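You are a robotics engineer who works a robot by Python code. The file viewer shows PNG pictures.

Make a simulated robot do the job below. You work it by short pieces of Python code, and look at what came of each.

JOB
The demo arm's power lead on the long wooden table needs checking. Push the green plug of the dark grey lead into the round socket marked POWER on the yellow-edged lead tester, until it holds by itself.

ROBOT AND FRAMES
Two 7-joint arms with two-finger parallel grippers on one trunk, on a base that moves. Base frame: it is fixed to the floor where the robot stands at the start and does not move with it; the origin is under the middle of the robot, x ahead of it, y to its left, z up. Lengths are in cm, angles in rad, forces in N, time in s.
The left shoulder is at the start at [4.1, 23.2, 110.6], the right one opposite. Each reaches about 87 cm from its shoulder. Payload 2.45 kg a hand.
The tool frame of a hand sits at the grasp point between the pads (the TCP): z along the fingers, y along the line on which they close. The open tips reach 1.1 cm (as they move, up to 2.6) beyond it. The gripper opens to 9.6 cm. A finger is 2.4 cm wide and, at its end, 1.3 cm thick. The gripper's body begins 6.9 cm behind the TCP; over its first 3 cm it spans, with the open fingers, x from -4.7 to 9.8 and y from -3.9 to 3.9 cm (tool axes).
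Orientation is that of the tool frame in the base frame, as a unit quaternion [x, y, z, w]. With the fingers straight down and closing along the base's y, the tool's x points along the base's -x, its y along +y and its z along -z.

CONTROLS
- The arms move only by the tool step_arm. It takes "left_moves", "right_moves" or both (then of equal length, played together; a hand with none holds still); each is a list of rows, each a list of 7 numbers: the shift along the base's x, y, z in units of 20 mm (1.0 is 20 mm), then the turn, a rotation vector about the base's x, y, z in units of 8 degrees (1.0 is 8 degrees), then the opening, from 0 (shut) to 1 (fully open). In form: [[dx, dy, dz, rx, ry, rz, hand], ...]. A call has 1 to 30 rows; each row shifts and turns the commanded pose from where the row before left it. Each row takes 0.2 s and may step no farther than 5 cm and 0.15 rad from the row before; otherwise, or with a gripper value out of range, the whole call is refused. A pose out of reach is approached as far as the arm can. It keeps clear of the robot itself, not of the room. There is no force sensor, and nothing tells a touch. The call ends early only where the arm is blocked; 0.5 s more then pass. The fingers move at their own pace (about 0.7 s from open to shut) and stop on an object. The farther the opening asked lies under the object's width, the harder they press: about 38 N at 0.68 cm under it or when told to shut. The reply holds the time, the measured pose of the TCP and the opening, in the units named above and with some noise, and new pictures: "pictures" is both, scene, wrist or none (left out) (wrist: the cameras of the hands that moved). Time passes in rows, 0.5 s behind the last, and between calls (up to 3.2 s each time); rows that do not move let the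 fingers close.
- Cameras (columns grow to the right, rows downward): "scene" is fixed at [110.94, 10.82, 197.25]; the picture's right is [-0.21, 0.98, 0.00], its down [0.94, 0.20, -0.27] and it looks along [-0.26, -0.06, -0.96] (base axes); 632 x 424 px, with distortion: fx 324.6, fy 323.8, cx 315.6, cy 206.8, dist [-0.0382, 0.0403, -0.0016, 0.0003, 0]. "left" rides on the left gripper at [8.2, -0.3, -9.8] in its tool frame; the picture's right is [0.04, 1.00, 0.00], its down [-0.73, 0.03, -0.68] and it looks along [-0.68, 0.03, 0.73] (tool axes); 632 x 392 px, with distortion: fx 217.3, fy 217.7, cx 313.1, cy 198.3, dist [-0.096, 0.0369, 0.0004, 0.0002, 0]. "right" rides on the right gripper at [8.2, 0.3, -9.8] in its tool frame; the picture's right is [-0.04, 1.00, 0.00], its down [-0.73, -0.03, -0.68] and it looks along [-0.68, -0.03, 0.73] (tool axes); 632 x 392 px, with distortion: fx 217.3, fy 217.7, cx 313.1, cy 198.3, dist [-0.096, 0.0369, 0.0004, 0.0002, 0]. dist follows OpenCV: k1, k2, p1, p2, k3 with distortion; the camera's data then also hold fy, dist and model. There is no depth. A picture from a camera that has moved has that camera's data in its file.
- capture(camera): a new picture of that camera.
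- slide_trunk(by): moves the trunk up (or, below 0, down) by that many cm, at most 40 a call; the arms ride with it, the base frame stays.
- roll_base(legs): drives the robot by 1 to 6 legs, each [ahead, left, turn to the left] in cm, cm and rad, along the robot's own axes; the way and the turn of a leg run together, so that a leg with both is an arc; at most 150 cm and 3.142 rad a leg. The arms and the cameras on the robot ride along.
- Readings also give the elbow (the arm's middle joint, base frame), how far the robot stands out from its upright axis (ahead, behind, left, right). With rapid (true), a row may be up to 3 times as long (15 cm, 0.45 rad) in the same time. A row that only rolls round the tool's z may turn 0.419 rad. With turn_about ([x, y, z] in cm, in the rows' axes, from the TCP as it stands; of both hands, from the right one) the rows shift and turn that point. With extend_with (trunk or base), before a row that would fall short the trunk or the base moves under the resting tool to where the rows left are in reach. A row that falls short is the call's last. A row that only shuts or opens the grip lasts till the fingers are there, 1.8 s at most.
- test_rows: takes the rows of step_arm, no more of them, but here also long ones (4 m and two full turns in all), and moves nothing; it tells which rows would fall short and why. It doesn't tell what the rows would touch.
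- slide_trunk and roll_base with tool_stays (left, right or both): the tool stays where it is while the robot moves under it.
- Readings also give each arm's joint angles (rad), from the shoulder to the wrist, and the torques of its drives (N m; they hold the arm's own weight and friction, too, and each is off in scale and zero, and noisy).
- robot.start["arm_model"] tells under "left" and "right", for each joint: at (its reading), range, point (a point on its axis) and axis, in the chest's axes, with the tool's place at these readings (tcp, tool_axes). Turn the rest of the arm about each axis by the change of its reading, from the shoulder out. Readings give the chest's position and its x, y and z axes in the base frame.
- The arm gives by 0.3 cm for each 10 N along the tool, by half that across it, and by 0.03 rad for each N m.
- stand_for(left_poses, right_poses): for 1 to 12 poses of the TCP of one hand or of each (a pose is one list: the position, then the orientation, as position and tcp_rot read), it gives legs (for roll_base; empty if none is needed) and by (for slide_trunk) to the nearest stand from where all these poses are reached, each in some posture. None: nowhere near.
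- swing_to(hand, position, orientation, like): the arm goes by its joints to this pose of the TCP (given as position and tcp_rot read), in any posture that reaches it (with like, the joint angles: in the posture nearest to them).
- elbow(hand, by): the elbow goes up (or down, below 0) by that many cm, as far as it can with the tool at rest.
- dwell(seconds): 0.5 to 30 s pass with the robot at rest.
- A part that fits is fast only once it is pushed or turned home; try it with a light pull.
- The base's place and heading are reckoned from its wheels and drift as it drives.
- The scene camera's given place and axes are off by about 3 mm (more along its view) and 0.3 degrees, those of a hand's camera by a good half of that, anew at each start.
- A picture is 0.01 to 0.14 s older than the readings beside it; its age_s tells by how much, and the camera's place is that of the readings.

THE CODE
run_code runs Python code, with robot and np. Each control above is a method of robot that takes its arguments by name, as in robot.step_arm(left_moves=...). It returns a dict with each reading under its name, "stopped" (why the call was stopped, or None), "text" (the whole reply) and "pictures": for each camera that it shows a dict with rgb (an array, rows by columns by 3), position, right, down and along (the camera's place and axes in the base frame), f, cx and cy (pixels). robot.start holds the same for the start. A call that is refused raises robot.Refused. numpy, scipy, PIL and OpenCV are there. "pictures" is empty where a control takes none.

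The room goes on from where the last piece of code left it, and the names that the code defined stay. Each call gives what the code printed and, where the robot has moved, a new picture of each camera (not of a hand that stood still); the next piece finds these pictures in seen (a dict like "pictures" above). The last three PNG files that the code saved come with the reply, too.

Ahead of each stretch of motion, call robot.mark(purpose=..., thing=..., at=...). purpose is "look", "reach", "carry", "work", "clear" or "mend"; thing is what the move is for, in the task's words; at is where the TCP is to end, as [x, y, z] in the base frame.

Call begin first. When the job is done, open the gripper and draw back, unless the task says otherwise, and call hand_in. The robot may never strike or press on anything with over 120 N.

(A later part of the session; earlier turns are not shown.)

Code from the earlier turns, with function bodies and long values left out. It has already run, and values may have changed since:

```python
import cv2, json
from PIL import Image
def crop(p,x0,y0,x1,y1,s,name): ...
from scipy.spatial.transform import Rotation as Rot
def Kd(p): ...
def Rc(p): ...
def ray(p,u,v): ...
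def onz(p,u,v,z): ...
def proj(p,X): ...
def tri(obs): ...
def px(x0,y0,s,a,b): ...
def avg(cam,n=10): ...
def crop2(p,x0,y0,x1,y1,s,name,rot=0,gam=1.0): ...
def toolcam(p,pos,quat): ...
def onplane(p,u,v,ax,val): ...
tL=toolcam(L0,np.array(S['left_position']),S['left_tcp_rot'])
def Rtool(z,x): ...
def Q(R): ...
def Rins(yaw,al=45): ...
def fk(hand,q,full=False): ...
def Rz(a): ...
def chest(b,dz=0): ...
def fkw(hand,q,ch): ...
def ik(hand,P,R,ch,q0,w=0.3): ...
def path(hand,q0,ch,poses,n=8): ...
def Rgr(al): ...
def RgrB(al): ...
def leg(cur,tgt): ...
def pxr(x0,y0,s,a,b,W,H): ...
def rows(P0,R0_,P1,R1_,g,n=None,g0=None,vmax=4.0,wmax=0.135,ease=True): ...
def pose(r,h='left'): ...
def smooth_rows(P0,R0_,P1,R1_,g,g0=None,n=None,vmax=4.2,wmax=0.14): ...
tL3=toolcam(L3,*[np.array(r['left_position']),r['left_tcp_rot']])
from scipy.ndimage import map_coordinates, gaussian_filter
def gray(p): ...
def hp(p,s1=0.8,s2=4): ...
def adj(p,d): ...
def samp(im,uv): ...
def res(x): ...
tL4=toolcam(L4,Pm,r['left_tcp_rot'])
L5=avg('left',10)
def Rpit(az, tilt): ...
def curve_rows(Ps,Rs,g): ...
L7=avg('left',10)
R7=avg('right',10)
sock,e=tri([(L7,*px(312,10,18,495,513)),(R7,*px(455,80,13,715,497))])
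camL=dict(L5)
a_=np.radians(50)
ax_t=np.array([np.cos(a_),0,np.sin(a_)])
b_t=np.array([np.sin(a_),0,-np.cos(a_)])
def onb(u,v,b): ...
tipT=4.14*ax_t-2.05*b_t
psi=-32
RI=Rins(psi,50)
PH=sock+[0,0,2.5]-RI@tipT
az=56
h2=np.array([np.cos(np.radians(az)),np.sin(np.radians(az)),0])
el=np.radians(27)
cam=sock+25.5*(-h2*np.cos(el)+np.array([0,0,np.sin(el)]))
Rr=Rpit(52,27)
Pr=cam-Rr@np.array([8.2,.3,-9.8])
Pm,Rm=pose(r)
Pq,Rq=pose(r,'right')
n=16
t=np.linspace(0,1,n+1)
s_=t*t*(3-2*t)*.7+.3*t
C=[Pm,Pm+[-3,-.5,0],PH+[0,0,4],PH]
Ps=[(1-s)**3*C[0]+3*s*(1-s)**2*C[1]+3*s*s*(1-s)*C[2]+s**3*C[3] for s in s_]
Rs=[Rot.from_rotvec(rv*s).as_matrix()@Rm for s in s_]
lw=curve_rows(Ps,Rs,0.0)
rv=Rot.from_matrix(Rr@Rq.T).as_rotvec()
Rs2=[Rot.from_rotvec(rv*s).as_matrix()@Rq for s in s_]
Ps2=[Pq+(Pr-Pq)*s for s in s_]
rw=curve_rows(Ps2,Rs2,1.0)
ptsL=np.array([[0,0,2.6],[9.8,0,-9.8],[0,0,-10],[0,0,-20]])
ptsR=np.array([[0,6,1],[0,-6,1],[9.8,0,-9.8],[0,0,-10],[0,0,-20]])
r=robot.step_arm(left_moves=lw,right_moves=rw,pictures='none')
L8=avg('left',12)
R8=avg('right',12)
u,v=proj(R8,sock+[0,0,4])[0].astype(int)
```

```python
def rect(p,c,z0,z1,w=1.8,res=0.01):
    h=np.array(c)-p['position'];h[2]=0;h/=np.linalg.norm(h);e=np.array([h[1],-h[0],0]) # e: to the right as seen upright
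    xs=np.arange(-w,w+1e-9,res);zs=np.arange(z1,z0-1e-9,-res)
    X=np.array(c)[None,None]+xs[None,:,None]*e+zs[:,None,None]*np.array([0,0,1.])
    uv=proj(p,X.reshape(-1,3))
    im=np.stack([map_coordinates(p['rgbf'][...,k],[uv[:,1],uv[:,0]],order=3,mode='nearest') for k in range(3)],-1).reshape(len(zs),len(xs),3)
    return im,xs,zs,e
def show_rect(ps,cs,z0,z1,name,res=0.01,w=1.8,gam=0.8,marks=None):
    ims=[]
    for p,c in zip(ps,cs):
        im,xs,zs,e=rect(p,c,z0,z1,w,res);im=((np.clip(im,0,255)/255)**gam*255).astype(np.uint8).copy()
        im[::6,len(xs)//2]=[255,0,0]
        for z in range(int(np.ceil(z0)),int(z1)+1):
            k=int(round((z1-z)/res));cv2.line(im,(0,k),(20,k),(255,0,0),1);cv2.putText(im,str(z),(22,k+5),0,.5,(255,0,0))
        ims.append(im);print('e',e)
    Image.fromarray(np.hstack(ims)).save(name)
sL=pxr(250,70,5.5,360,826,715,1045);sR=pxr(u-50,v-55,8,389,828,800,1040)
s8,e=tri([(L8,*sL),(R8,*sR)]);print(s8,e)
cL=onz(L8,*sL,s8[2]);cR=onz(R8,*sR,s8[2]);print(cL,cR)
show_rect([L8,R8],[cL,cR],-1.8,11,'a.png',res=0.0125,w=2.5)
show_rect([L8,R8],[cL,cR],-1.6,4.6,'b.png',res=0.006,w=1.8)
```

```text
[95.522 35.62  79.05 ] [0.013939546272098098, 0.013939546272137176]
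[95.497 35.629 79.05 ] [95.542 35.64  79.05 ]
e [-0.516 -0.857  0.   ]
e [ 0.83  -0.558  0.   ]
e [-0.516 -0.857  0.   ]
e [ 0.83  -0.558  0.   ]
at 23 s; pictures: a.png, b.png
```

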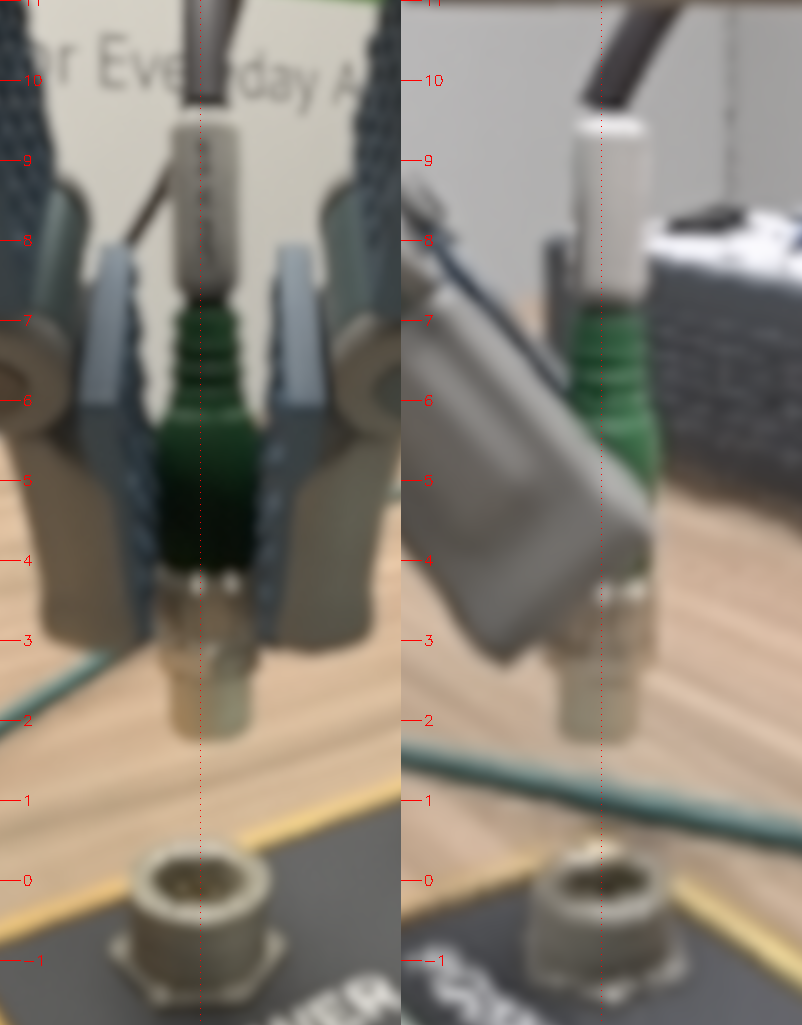

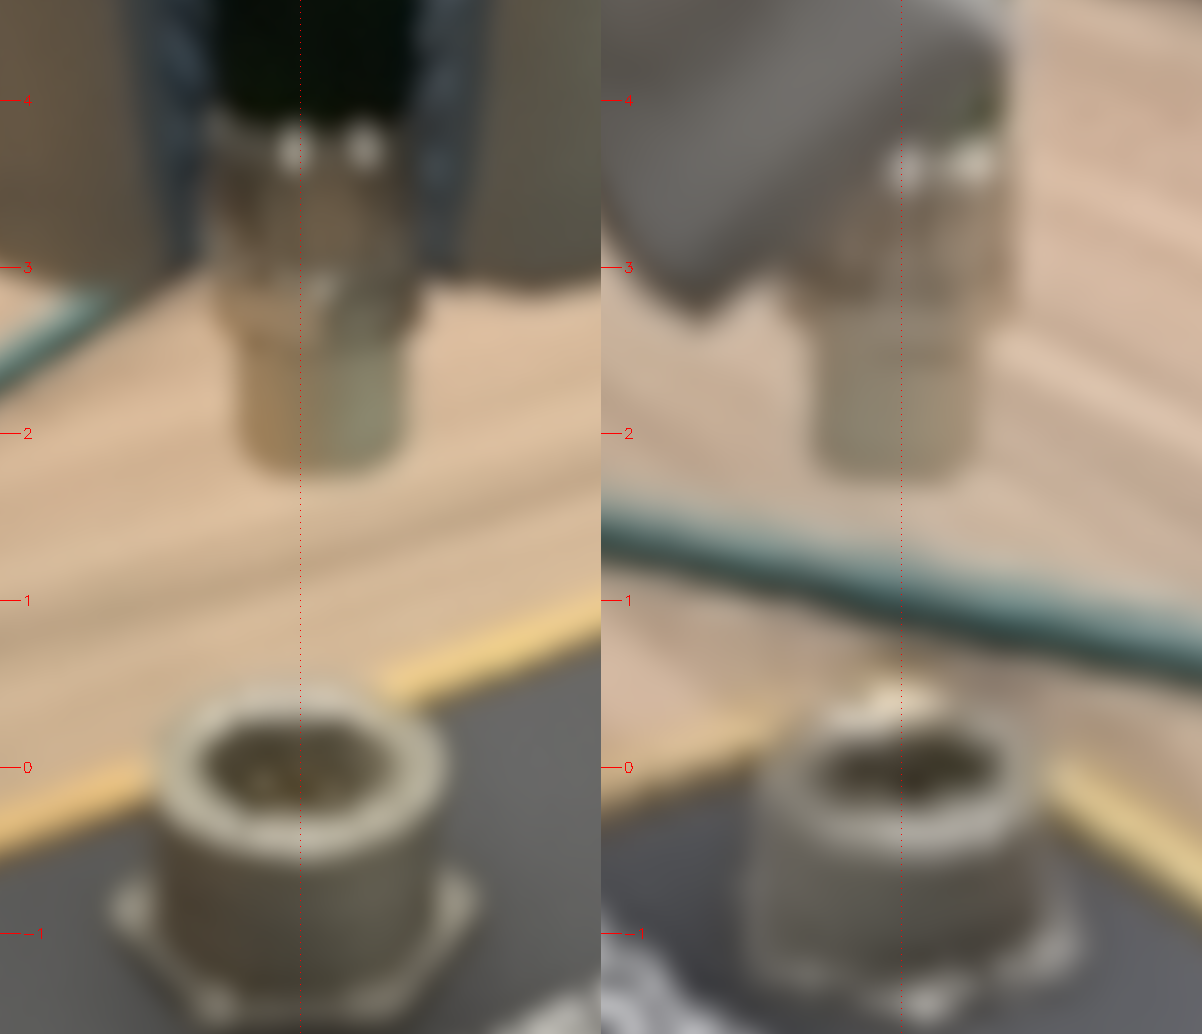

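```python
def edges(p,c,z,dz,guess,tol=0.15):
    im,xs,zs,e=rect(p,c,z-dz,z+dz,1.8,0.01);pr=im.mean(0);g=np.linalg.norm(np.gradient(gaussian_filter(pr,(3,0)),axis=0),axis=1)
    o=[]
    for x in guess:
        m=np.abs(xs-x)<=tol;o.append(xs[m][np.argmax(g[m])])
    return o
for nm,p,c,lst in [('L',L8,cL,[(2.2,.15,(-.38,.64)),(2.75,.05,(-.52,.72)),(6.2,.1,(-.35,.52)),(6.6,.1,(-.33,.5)),(7.0,.1,(-.3,.45)),(7.7,.2,(-.33,.48)),(9.2,.15,(-.35,.48)),(0,.08,(-.6,.58)),(0,.08,(-.87,.87)),(-.5,.1,(-.87,.85))]),
                   ('R',R8,cR,[(2.0,.1,(-.53,.45)),(2.3,.1,(-.53,.45)),(2.85,.05,(-.7,.68)),(3.3,.15,(.68,)),(5.3,.2,(.72,)),(6.5,.15,(-.35,.58)),(6.9,.1,(-.3,.55)),(7.5,.1,(-.3,.56)),(8.7,.2,(-.32,.58)),(9.2,.1,(-.32,.58)),(0,.08,(-.55,.6)),(0,.08,(-.85,.85)),(-.5,.1,(-.88,.85))])]:
    for z,dz,g in lst:
        o=edges(p,c,z,dz,g);print(nm,z,np.round(o,2),'c',round(np.mean(o),3),'w',round(o[-1]-o[0],2))
```

```text
L 2.2 [-0.39  0.64] c 0.125 w 1.03
L 2.75 [-0.52  0.74] c 0.11 w 1.26
L 6.2 [-0.35  0.53] c 0.09 w 0.88
L 6.6 [-0.34  0.5 ] c 0.08 w 0.84
L 7.0 [-0.32  0.47] c 0.075 w 0.79
L 7.7 [-0.33  0.48] c 0.075 w 0.81
L 9.2 [-0.37  0.48] c 0.055 w 0.85
L 0 [-0.58  0.55] c -0.015 w 1.13
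L 0 [-0.9   0.86] c -0.02 w 1.76
L -0.5 [-0.89  0.84] c -0.025 w 1.73
R 2.0 [-0.54  0.46] c -0.04 w 1.0
R 2.3 [-0.54  0.48] c -0.03 w 1.02
R 2.85 [-0.7  0.7] c 0.0 w 1.4
R 3.3 [0.69] c 0.69 w 0.0
R 5.3 [0.74] c 0.74 w 0.0
R 6.5 [-0.44  0.55] c 0.055 w 0.99
R 6.9 [-0.31  0.55] c 0.12 w 0.86
R 7.5 [-0.22  0.58] c 0.18 w 0.8
R 8.7 [-0.37  0.63] c 0.13 w 1.0
R 9.2 [-0.37  0.64] c 0.135 w 1.01
R 0 [-0.45  0.58] c 0.065 w 1.03
R 0 [-0.85  0.89] c 0.02 w 1.74
R -0.5 [-0.91  0.93] c 0.01 w 1.84
at 23 s; pictures: none, as the robot has not moved
```

```python
eL=np.array([-0.516,-0.857,0]);eR=np.array([0.83,-0.558,0]);Z=np.array([0,0,1.])
def lat(dl,dr):
    return np.r_[np.linalg.solve(np.array([eL[:2],eR[:2]]),[dl,dr]),0]
rv=np.cross(Z,lat(np.radians(0.57),np.radians(-1.6)))
dtip=lat(-0.148,0.06)+[0,0,-1.5]
Pm,Rm=pose(r);Rn=Rot.from_rotvec(rv).as_matrix()@Rm
dP=dtip-(Rn-Rm)@tipT;print(dtip,dP,np.degrees(rv))
lw=smooth_rows(Pm,Rm,Pm+dP,Rn,0.0,n=3)
robot.mark(purpose='work',thing='green plug into the POWER socket',at=[float(x) for x in Pm+dP+[0,0,-1.2]])
r=robot.step_arm(left_moves=lw,pictures='none');print(r['text'])
L9=avg('left',12);R9=avg('right',12)
print(L9['position']-L8['position'],R9['position']-R8['position'])
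crop2(L9,280,95,345,185,11,'c.png',2,0.8)
show_rect([L9,R9],[cL,cR],-1.8,10,'a.png',res=0.0125,w=2.5)
show_rect([L9,R9],[cL,cR],-1.6,3.6,'b.png',res=0.006,w=1.8)
```

```text
[ 0.134  0.092 -1.5  ] [ 0.013  0.117 -1.56 ] [-0.353 -1.691  0.   ]
time: 24.3
left_position: [93.98, 36.81, 83.56]
left_tcp_rot: [0.26, 0.898, -0.094, 0.343]
left_grip_width: 1.4
left_joint angles: [1.264, 1.77, -1.646, 2.442, 0.686, -0.611, 0.819]
left_joint torques: [6.01, 4.68, 6.94, 2.57, -0.27, 0.53, -0.01]
left_elbow: [64.19, 67.11, 111.68]
right_position: [90.61, 25.98, 85.21]
right_tcp_rot: [-0.427, 0.874, 0.103, 0.21]
right_grip_width: 9.62
right_joint angles: [1.566, -0.15, -1.662, 1.616, -1.965, 1.11, -2.489]
right_joint torques: [17.0, 0.8, 9.67, 1.05, -0.34, -0.39, 0.07]
right_elbow: [78.54, -12.91, 106.05]
left joints allow a turn about the tool's z of: [5.76, -2.269]
trunk travel left (down, up): [-27.2, 29.5]
robot x, y, heading: [47.32, 12.63, -0.296]
stands out: [43.9, 31.2, 64.8, 29.2]
chest position: [49.51, 11.92, 110.41]
chest axes: [[0.9525, -0.2857, -0.1053], [0.2869, 0.9579, -0.0037], [0.1019, -0.0267, 0.9944]]
[-0.11  0.27 -1.75] [ 0.05 -0.05  0.04]
e [-0.526 -0.85   0.   ]
e [ 0.832 -0.555  0.   ]
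e [-0.526 -0.85   0.   ]
e [ 0.832 -0.555  0.   ]
at 24 s; pictures: scene, left, c.png, a.png, b.png
```

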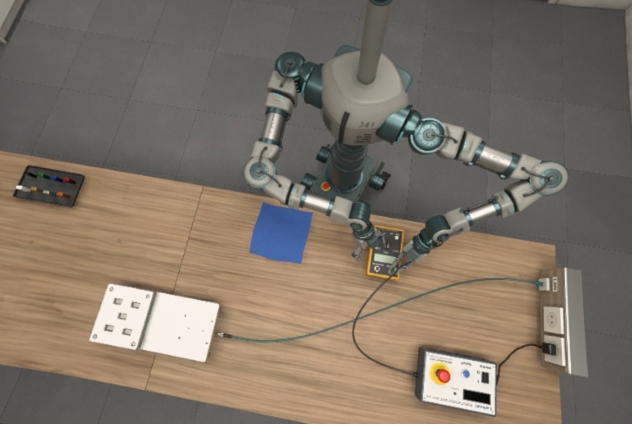

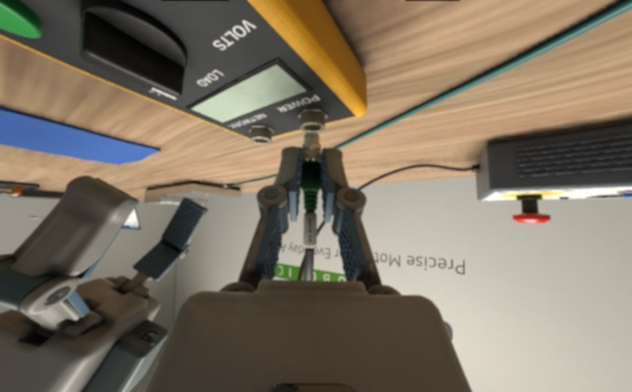

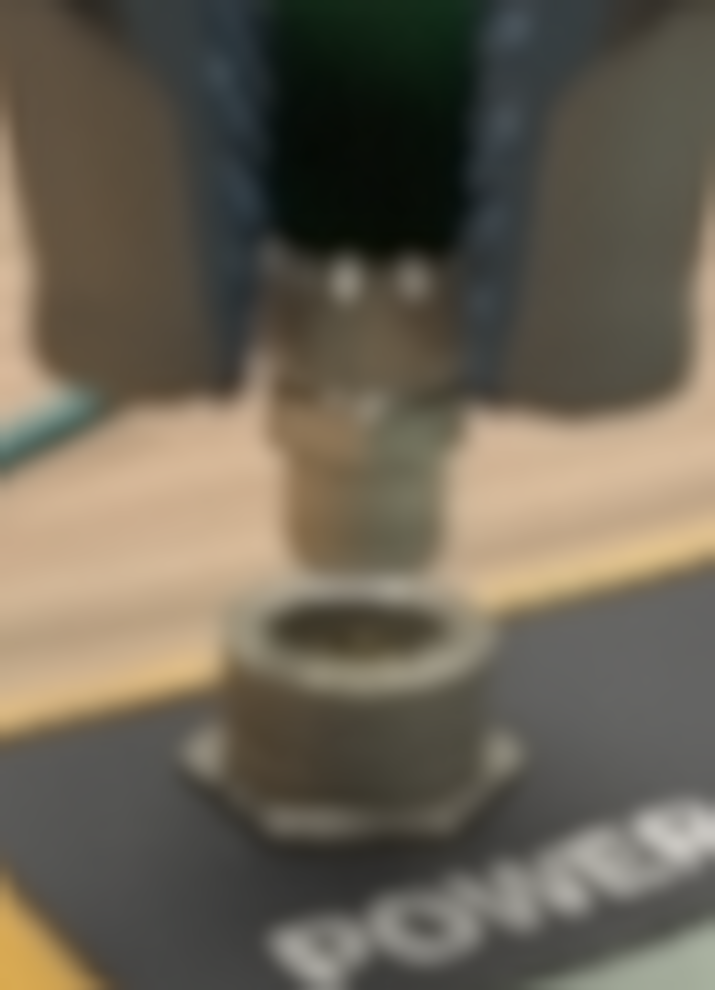

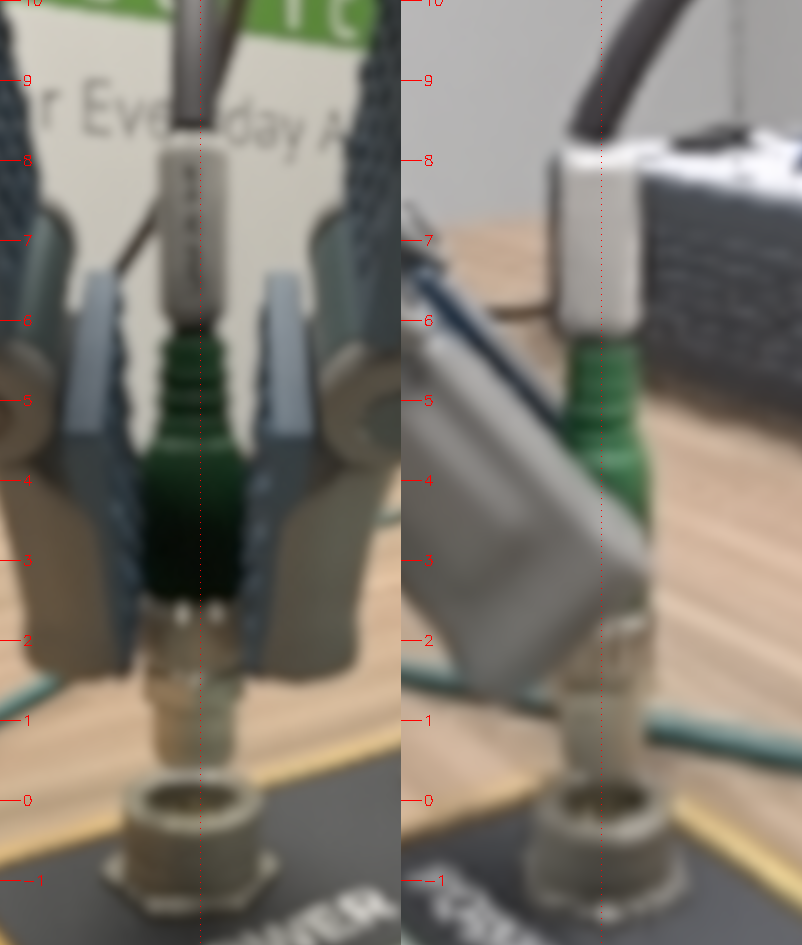

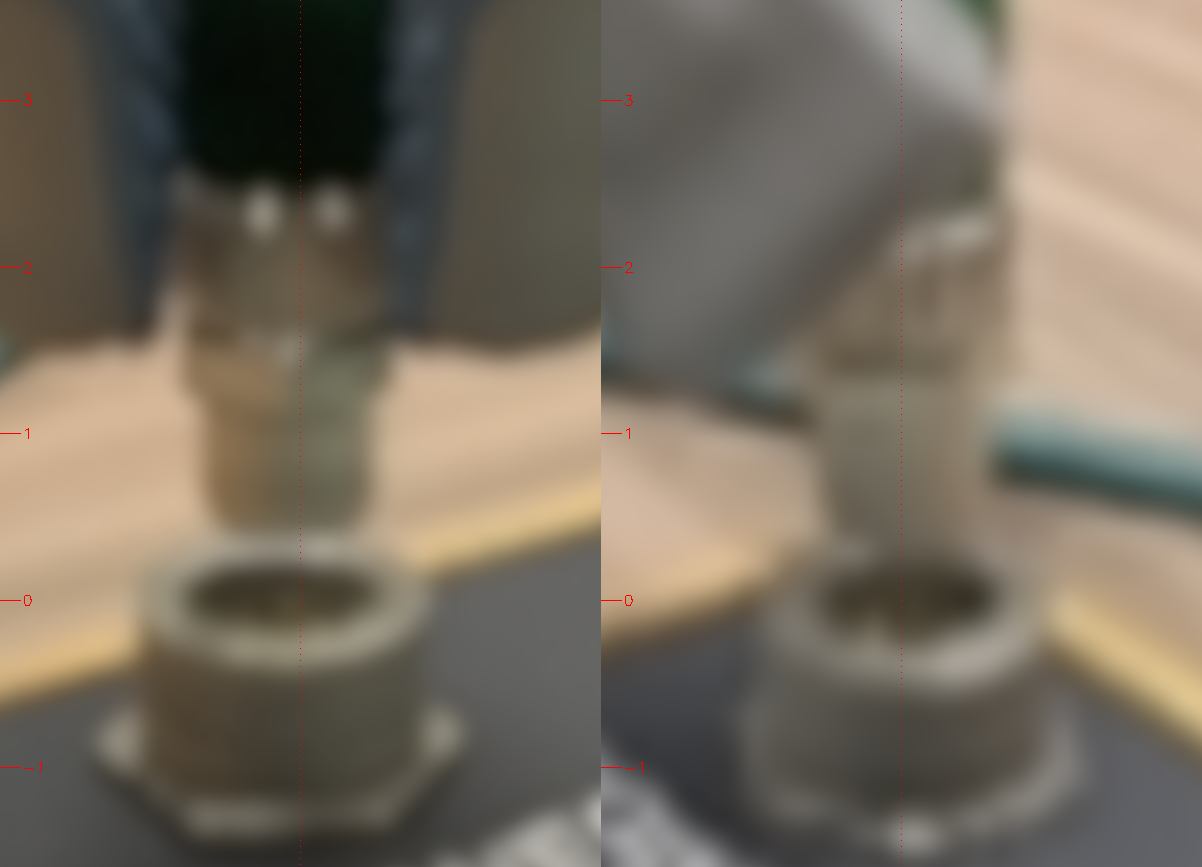

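```python
d=lat(-0.02,0.02)
lw=[[float(d[0]/2),float(d[1]/2),-0.15,0,0,0,0]]+[[0,0,-0.14,0,0,0,0]]*3
r=robot.step_arm(left_moves=lw,pictures='none');print(r['text'])
L10=avg('left',12);R10=avg('right',12)
show_rect([L10,R10],[cL,cR],-1.8,10,'a.png',res=0.0125,w=2.5)
show_rect([L10,R10],[cL,cR],-1.6,3.6,'b.png',res=0.006,w=1.8)
```

```text
time: 25.5
left_position: [94.03, 36.83, 82.89]
left_tcp_rot: [0.26, 0.896, -0.096, 0.347]
left_grip_width: 1.4
left_joint angles: [1.255, 1.759, -1.672, 2.426, 0.627, -0.585, 0.855]
left_joint torques: [1.88, 4.72, 3.64, 0.84, 0.3, -0.34, -0.05]
left_elbow: [64.55, 67.12, 111.59]
right_position: [90.49, 26.13, 85.25]
right_tcp_rot: [-0.427, 0.874, 0.103, 0.21]
right_grip_width: 9.62
right_joint angles: [1.564, -0.152, -1.663, 1.614, -1.967, 1.108, -2.491]
right_joint torques: [16.82, -0.2, 9.82, 0.92, -0.39, -0.42, 0.15]
right_elbow: [78.53, -12.8, 106.2]
left joints allow a turn about the tool's z of: [5.76, -2.269]
trunk travel left (down, up): [-27.2, 29.5]
robot x, y, heading: [47.32, 12.62, -0.296]
stands out: [43.8, 31.2, 64.8, 29.3]
chest position: [49.47, 11.88, 110.37]
chest axes: [[0.9527, -0.2856, -0.1042], [0.2869, 0.958, -0.0029], [0.1006, -0.0271, 0.9946]]
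e [-0.535 -0.845  0.   ]
e [ 0.832 -0.555  0.   ]
e [-0.535 -0.845  0.   ]
e [ 0.832 -0.555  0.   ]
at 26 s; pictures: scene, left, a.png, b.png
```

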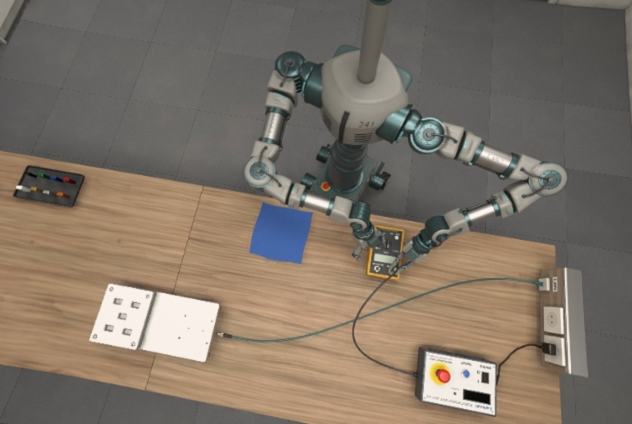

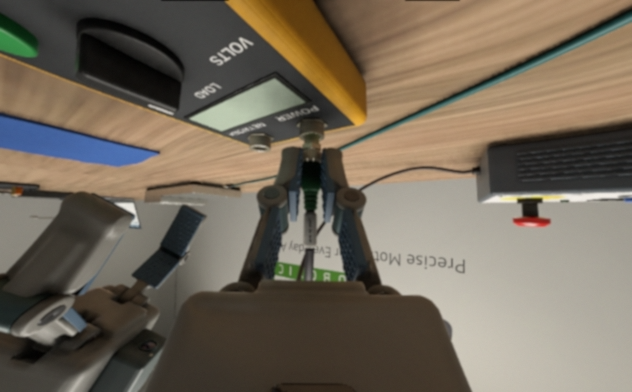

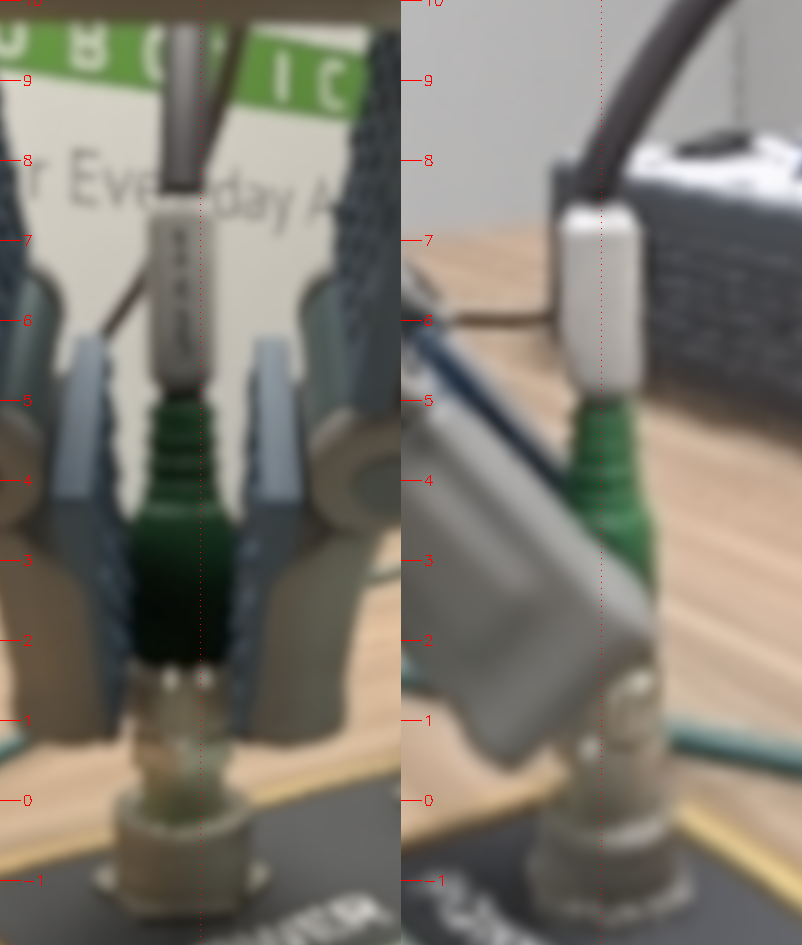

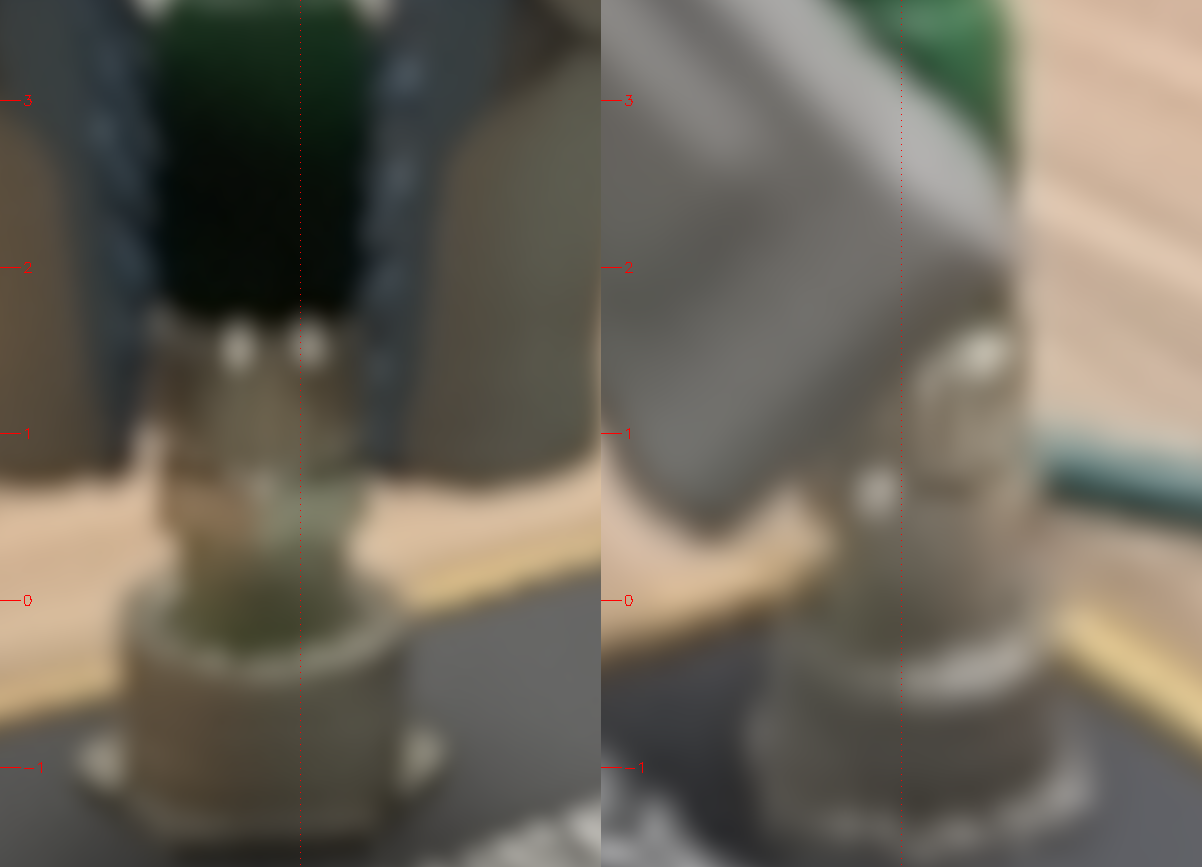

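```python
def jac(hand,rr_,pt):
    q=np.array(rr_[hand+'_joint angles']);ch=(np.array(rr_['chest position']),np.array(rr_['chest axes']).T)
    P,T,_=fkw(hand,q,ch);J=np.zeros((6,7))
    for i in range(7):
        q2=q.copy();q2[i]+=1e-5;P2,T2,_=fkw(hand,q2,ch)
        J[:3,i]=((P2+T2@pt)-(P+T@pt))/1e-5/100;J[3:,i]=Rot.from_matrix(T2@T.T).as_rotvec()/1e-5
    return J
tau0=np.array([6.01,4.68,6.94,2.57,-0.27,0.53,-0.01])
def force(rr_):
    J=jac('left',rr_,tipT);dt=np.array(rr_['left_joint torques'])-tau0
    w=1/np.array([.5,.5,.5,.3,.12,.12,.08])
    F=np.linalg.lstsq(J[:3].T*w[:,None],-dt*w,rcond=None)[0];return F,F@eL,F@eR,(-J[:3].T@F-dt)
print(force(r));r10=r
for nm,p in [('9',R9),('10',R10)]:
    print(nm,[np.round(edges(p,cR,z,dz,g,0.2),2) for z,dz,g in [(-.5,.1,(-.85,.9)),(0.35,.08,(-.45,.6)),(3.3,.1,(.65,)),(4.6,.15,(-.35,.5)),(6.5,.2,(-.5,.5))]])
a=np.hstack([cv2.resize(p['rgbf'][150:215,310:355].astype(np.float32),None,fx=12,fy=12,interpolation=cv2.INTER_LANCZOS4)[::-1,::-1] for p in (R9,R10)])
Image.fromarray((np.clip(a/200,0,1)*255).astype(np.uint8)).save('a.png')
a=np.hstack([cv2.resize(p['rgbf'][100:165,290:335].astype(np.float32),None,fx=12,fy=12,interpolation=cv2.INTER_LANCZOS4)[::-1,::-1] for p in (L9,L10)])
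Image.fromarray((np.clip(a/180,0,1)*255).astype(np.uint8)).save('b.png')
```

```text
(array([-1.344,  0.188, 10.399]), np.float64(0.5320660781650275), np.float64(-1.2206741222588844), array([ 0.825, -0.649, -0.158,  0.214, -0.011, -0.157,  0.036]))
9 [array([-0.91,  1.09]), array([-0.48,  0.42]), array([0.66]), array([-0.55,  0.45]), array([-0.69,  0.47])]
10 [array([-0.82,  0.7 ]), array([-0.43,  0.47]), array([0.66]), array([-0.39,  0.43]), array([-0.67,  0.48])]
at 26 s; pictures: a.png, b.png
```

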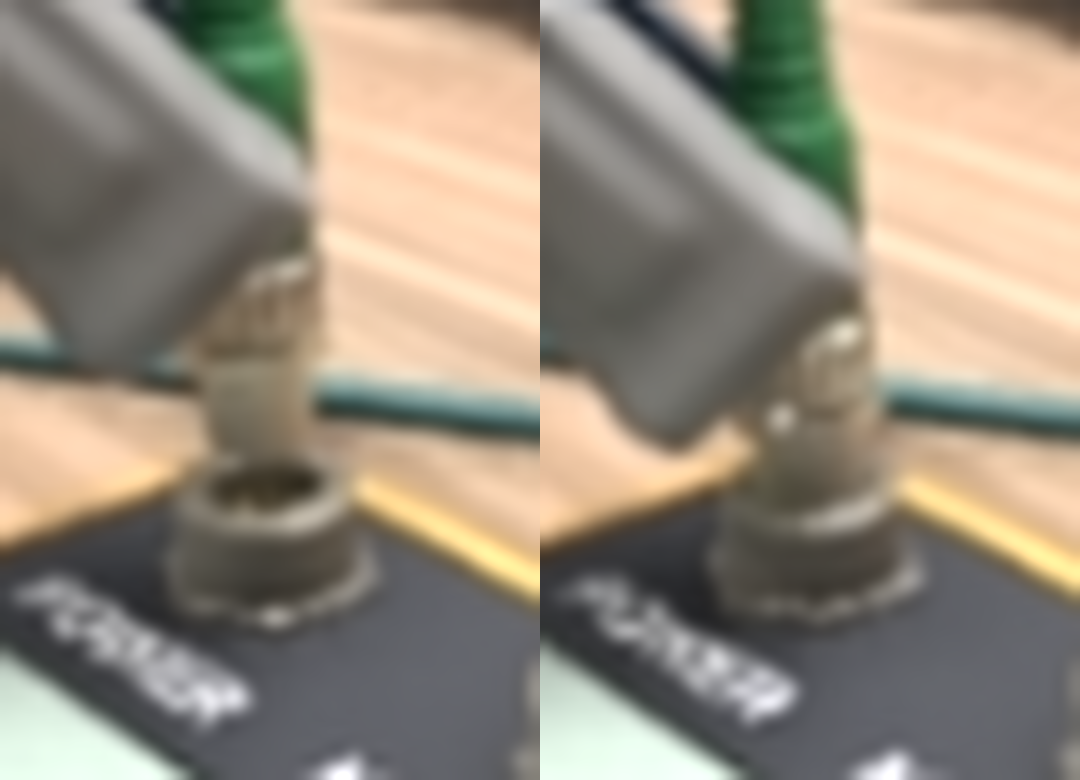

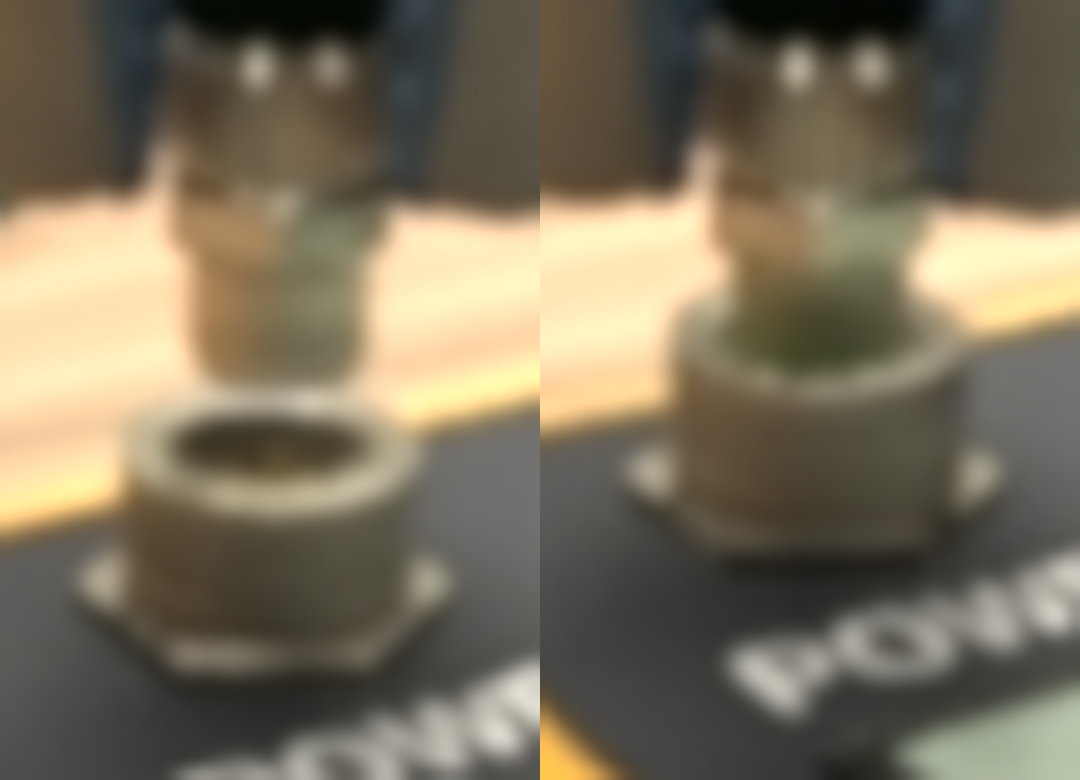

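```python
def nudge(r,dtip,lean=(0,0),yaw=0,n=3,g=0.0):
    Pm,Rm=pose(r)
    rv=np.cross(Z,lat(*np.radians(lean)))+Z*np.radians(yaw)
    Rn=Rot.from_rotvec(rv).as_matrix()@Rm
    dP=np.array(dtip)-(Rn-Rm)@tipT
    return rows(Pm,Rm,Pm+dP,Rn,g,n=n)
lw=nudge(r,lat(0,-0.03)+[0,0,-0.6],lean=(0,1.1));print(np.array(lw))
r=robot.step_arm(left_moves=lw,pictures='none');print(r['text']);print(force(r))
L11=avg('left',12);R11=avg('right',12)
def cmp(Rs_,Ls_):
    a=np.hstack([cv2.resize(p['rgbf'][150:235,310:355].astype(np.float32),None,fx=11,fy=11,interpolation=cv2.INTER_LANCZOS4)[::-1,::-1] for p in Rs_])
    Image.fromarray((np.clip(a/200,0,1)*255).astype(np.uint8)).save('a.png')
    a=np.hstack([cv2.resize(p['rgbf'][100:165,290:335].astype(np.float32),None,fx=12,fy=12,interpolation=cv2.INTER_LANCZOS4)[::-1,::-1] for p in Ls_])
    Image.fromarray((np.clip(a/180,0,1)*255).astype(np.uint8)).save('b.png')
cmp((R10,R11),(L10,L11))
```

```text
[[ 0.007 -0.004 -0.093  0.024  0.039  0.     0.   ]
 [ 0.007 -0.004 -0.093  0.024  0.039  0.     0.   ]
 [ 0.007 -0.004 -0.093  0.024  0.039  0.     0.   ]]
time: 26.5
left_position: [94.05, 36.81, 82.31]
left_tcp_rot: [0.26, 0.899, -0.094, 0.338]
left_grip_width: 1.4
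left_joint angles: [1.248, 1.744, -1.669, 2.417, 0.642, -0.6, 0.85]
left_joint torques: [1.04, 4.07, 2.33, 1.32, 0.44, -0.58, 0.05]
left_elbow: [64.91, 67.0, 111.3]
right_position: [90.49, 26.15, 85.24]
right_tcp_rot: [-0.427, 0.874, 0.103, 0.21]
right_grip_width: 9.62
right_joint angles: [1.564, -0.152, -1.663, 1.613, -1.965, 1.108, -2.491]
right_joint torques: [17.04, -0.05, 9.82, 1.26, -0.36, -0.32, 0.21]
right_elbow: [78.53, -12.8, 106.2]
left joints allow a turn about the tool's z of: [4.014, -2.269]
trunk travel left (down, up): [-27.2, 29.5]
robot x, y, heading: [47.32, 12.63, -0.296]
stands out: [43.9, 31.2, 64.8, 29.3]
chest position: [49.45, 11.87, 110.36]
chest axes: [[0.9527, -0.2856, -0.1042], [0.2869, 0.958, -0.0027], [0.1006, -0.0273, 0.9945]]
(array([-0.282,  0.473, 12.463]), np.float64(-0.25984452862096447), np.float64(-0.49851010050462397), array([ 0.644, -0.269,  0.091, -0.045,  0.122, -0.052, -0.056]))
at 27 s; pictures: scene, left, a.png, b.png
```

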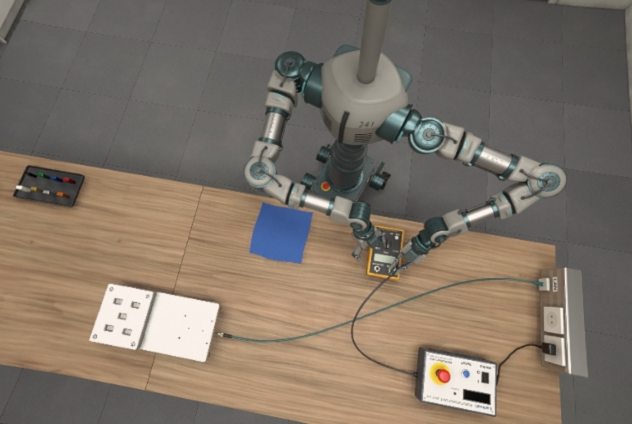

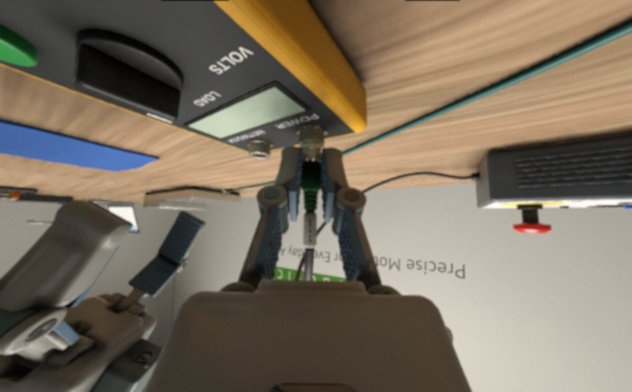

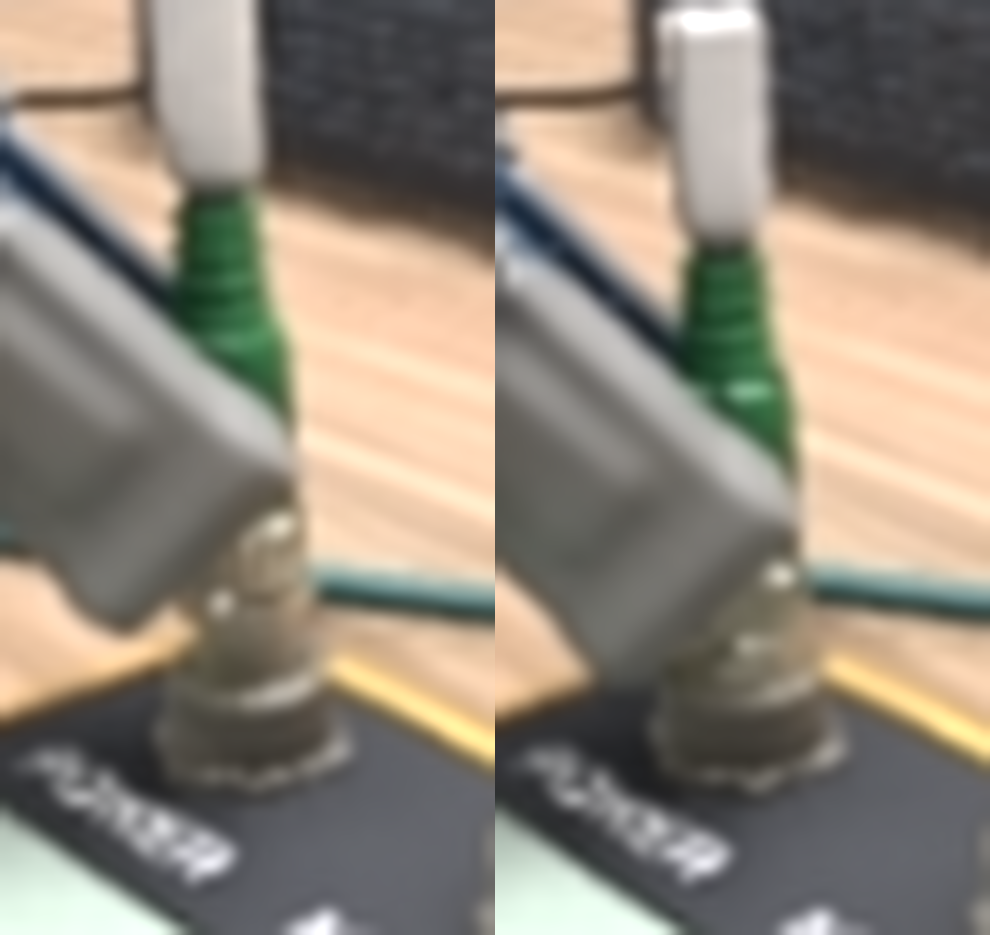

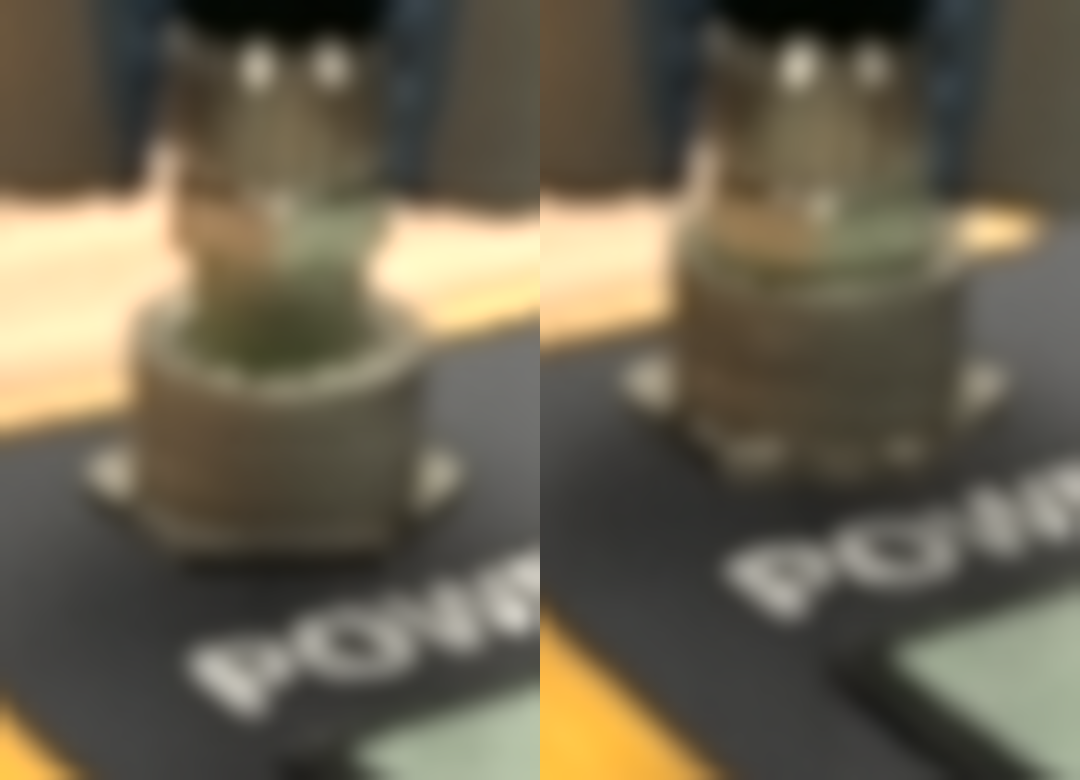

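```python
r11=r
lw=nudge(r,[0,0,-0.6],lean=(0,0.5))
r=robot.step_arm(left_moves=lw,pictures='none');print(r['text']);print(force(r))
L12=avg('left',12);R12=avg('right',12)
cmp((R11,R12),(L11,L12))
```

```text
time: 27.3
left_position: [94.05, 36.79, 82.28]
left_tcp_rot: [0.263, 0.898, -0.094, 0.339]
left_grip_width: 1.4
left_joint angles: [1.244, 1.742, -1.669, 2.412, 0.635, -0.595, 0.848]
left_joint torques: [-2.76, 2.66, -1.21, 0.26, 1.21, -1.42, -0.05]
left_elbow: [65.13, 67.09, 111.11]
right_position: [90.44, 26.1, 85.3]
right_tcp_rot: [-0.427, 0.873, 0.102, 0.212]
right_grip_width: 9.62
right_joint angles: [1.564, -0.152, -1.663, 1.611, -1.965, 1.108, -2.492]
right_joint torques: [16.03, 0.37, 9.76, 1.25, -0.37, -0.47, 0.12]
right_elbow: [78.53, -12.8, 106.2]
left joints allow a turn about the tool's z of: [4.014, -2.269]
trunk travel left (down, up): [-27.2, 29.5]
robot x, y, heading: [47.33, 12.62, -0.296]
stands out: [43.8, 31.2, 64.7, 29.4]
chest position: [49.34, 11.92, 110.39]
chest axes: [[0.9528, -0.2856, -0.1031], [0.2869, 0.958, -0.0019], [0.0993, -0.0277, 0.9947]]
(array([-1.404,  1.917, 24.05 ]), np.float64(-0.91841323300181), np.float64(-2.2350474518745873), array([ 0.743, -0.165, -0.263, -0.021,  0.066, -0.042,  0.054]))
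at 27 s; pictures: scene, a.png, b.png
```

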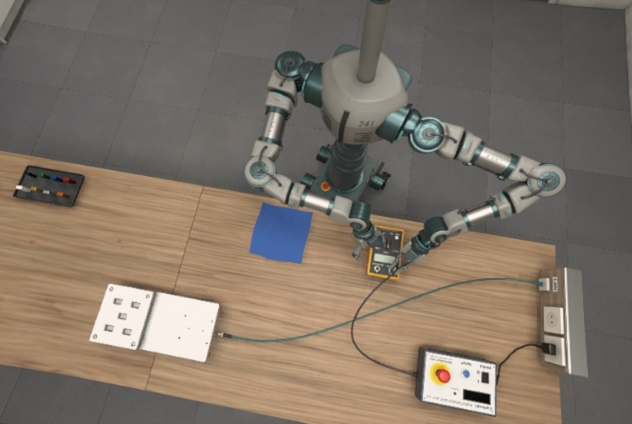

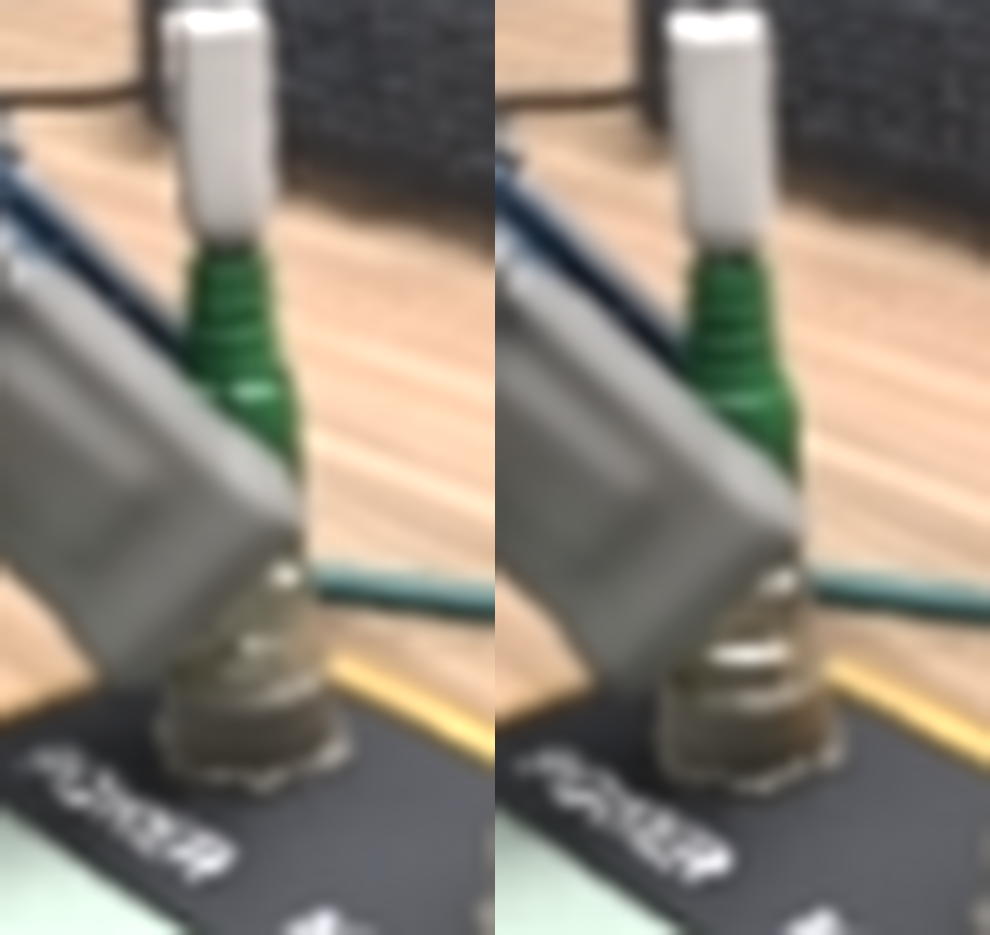

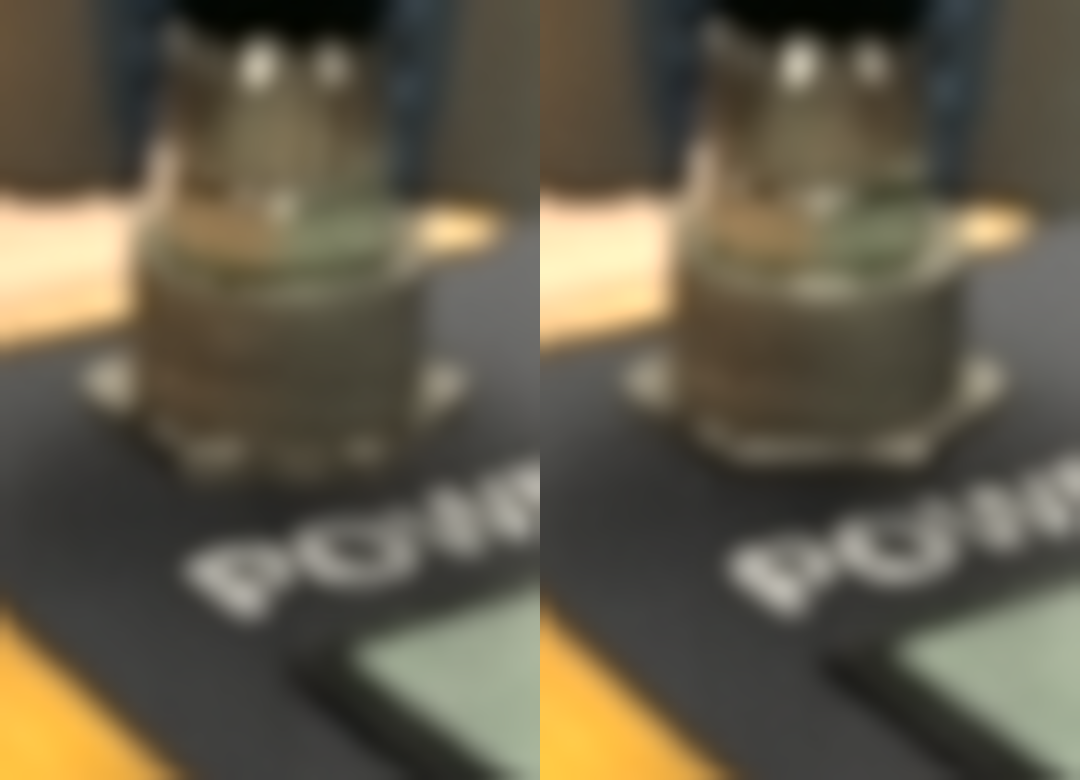

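```python
r12=r
lw=nudge(r,[0,0,1.2],lean=(0,-1.5),n=4)
robot.mark(purpose='work',thing='green plug: light pull to try its hold',at=[94.05,36.8,82.45])
r=robot.step_arm(left_moves=lw,pictures='none');print(r['text']);print(force(r))
L13=avg('left',12);R13=avg('right',12)
cmp((R12,R13),(L12,L13))
```

```text
time: 28.4
left_position: [94.07, 36.83, 82.29]
left_tcp_rot: [0.261, 0.899, -0.097, 0.338]
left_grip_width: 1.4
left_joint angles: [1.243, 1.749, -1.663, 2.417, 0.649, -0.588, 0.841]
left_joint torques: [6.31, 5.98, 8.0, 1.55, -0.66, 0.36, -0.01]
left_elbow: [64.63, 67.37, 111.48]
right_position: [90.62, 26.04, 85.13]
right_tcp_rot: [-0.427, 0.873, 0.102, 0.211]
right_grip_width: 9.62
right_joint angles: [1.566, -0.152, -1.662, 1.614, -1.965, 1.11, -2.491]
right_joint torques: [17.33, 0.8, 10.09, 1.54, -0.41, -0.35, 0.12]
right_elbow: [78.53, -12.8, 106.2]
left joints allow a turn about the tool's z of: [5.76, -2.269]
trunk travel left (down, up): [-27.2, 29.5]
robot x, y, heading: [47.32, 12.63, -0.296]
stands out: [43.9, 31.2, 64.9, 29.2]
chest position: [49.61, 11.83, 110.19]
chest axes: [[0.9525, -0.2857, -0.1056], [0.287, 0.9579, -0.0034], [0.1021, -0.0271, 0.9944]]
(array([-1.175, -1.927, -1.895]), np.float64(2.2577521266590668), np.float64(0.09947772721383658), array([ 0.558, -0.271, -0.117,  0.046,  0.039, -0.061, -0.025]))
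at 28 s; pictures: scene, a.png, b.png
```

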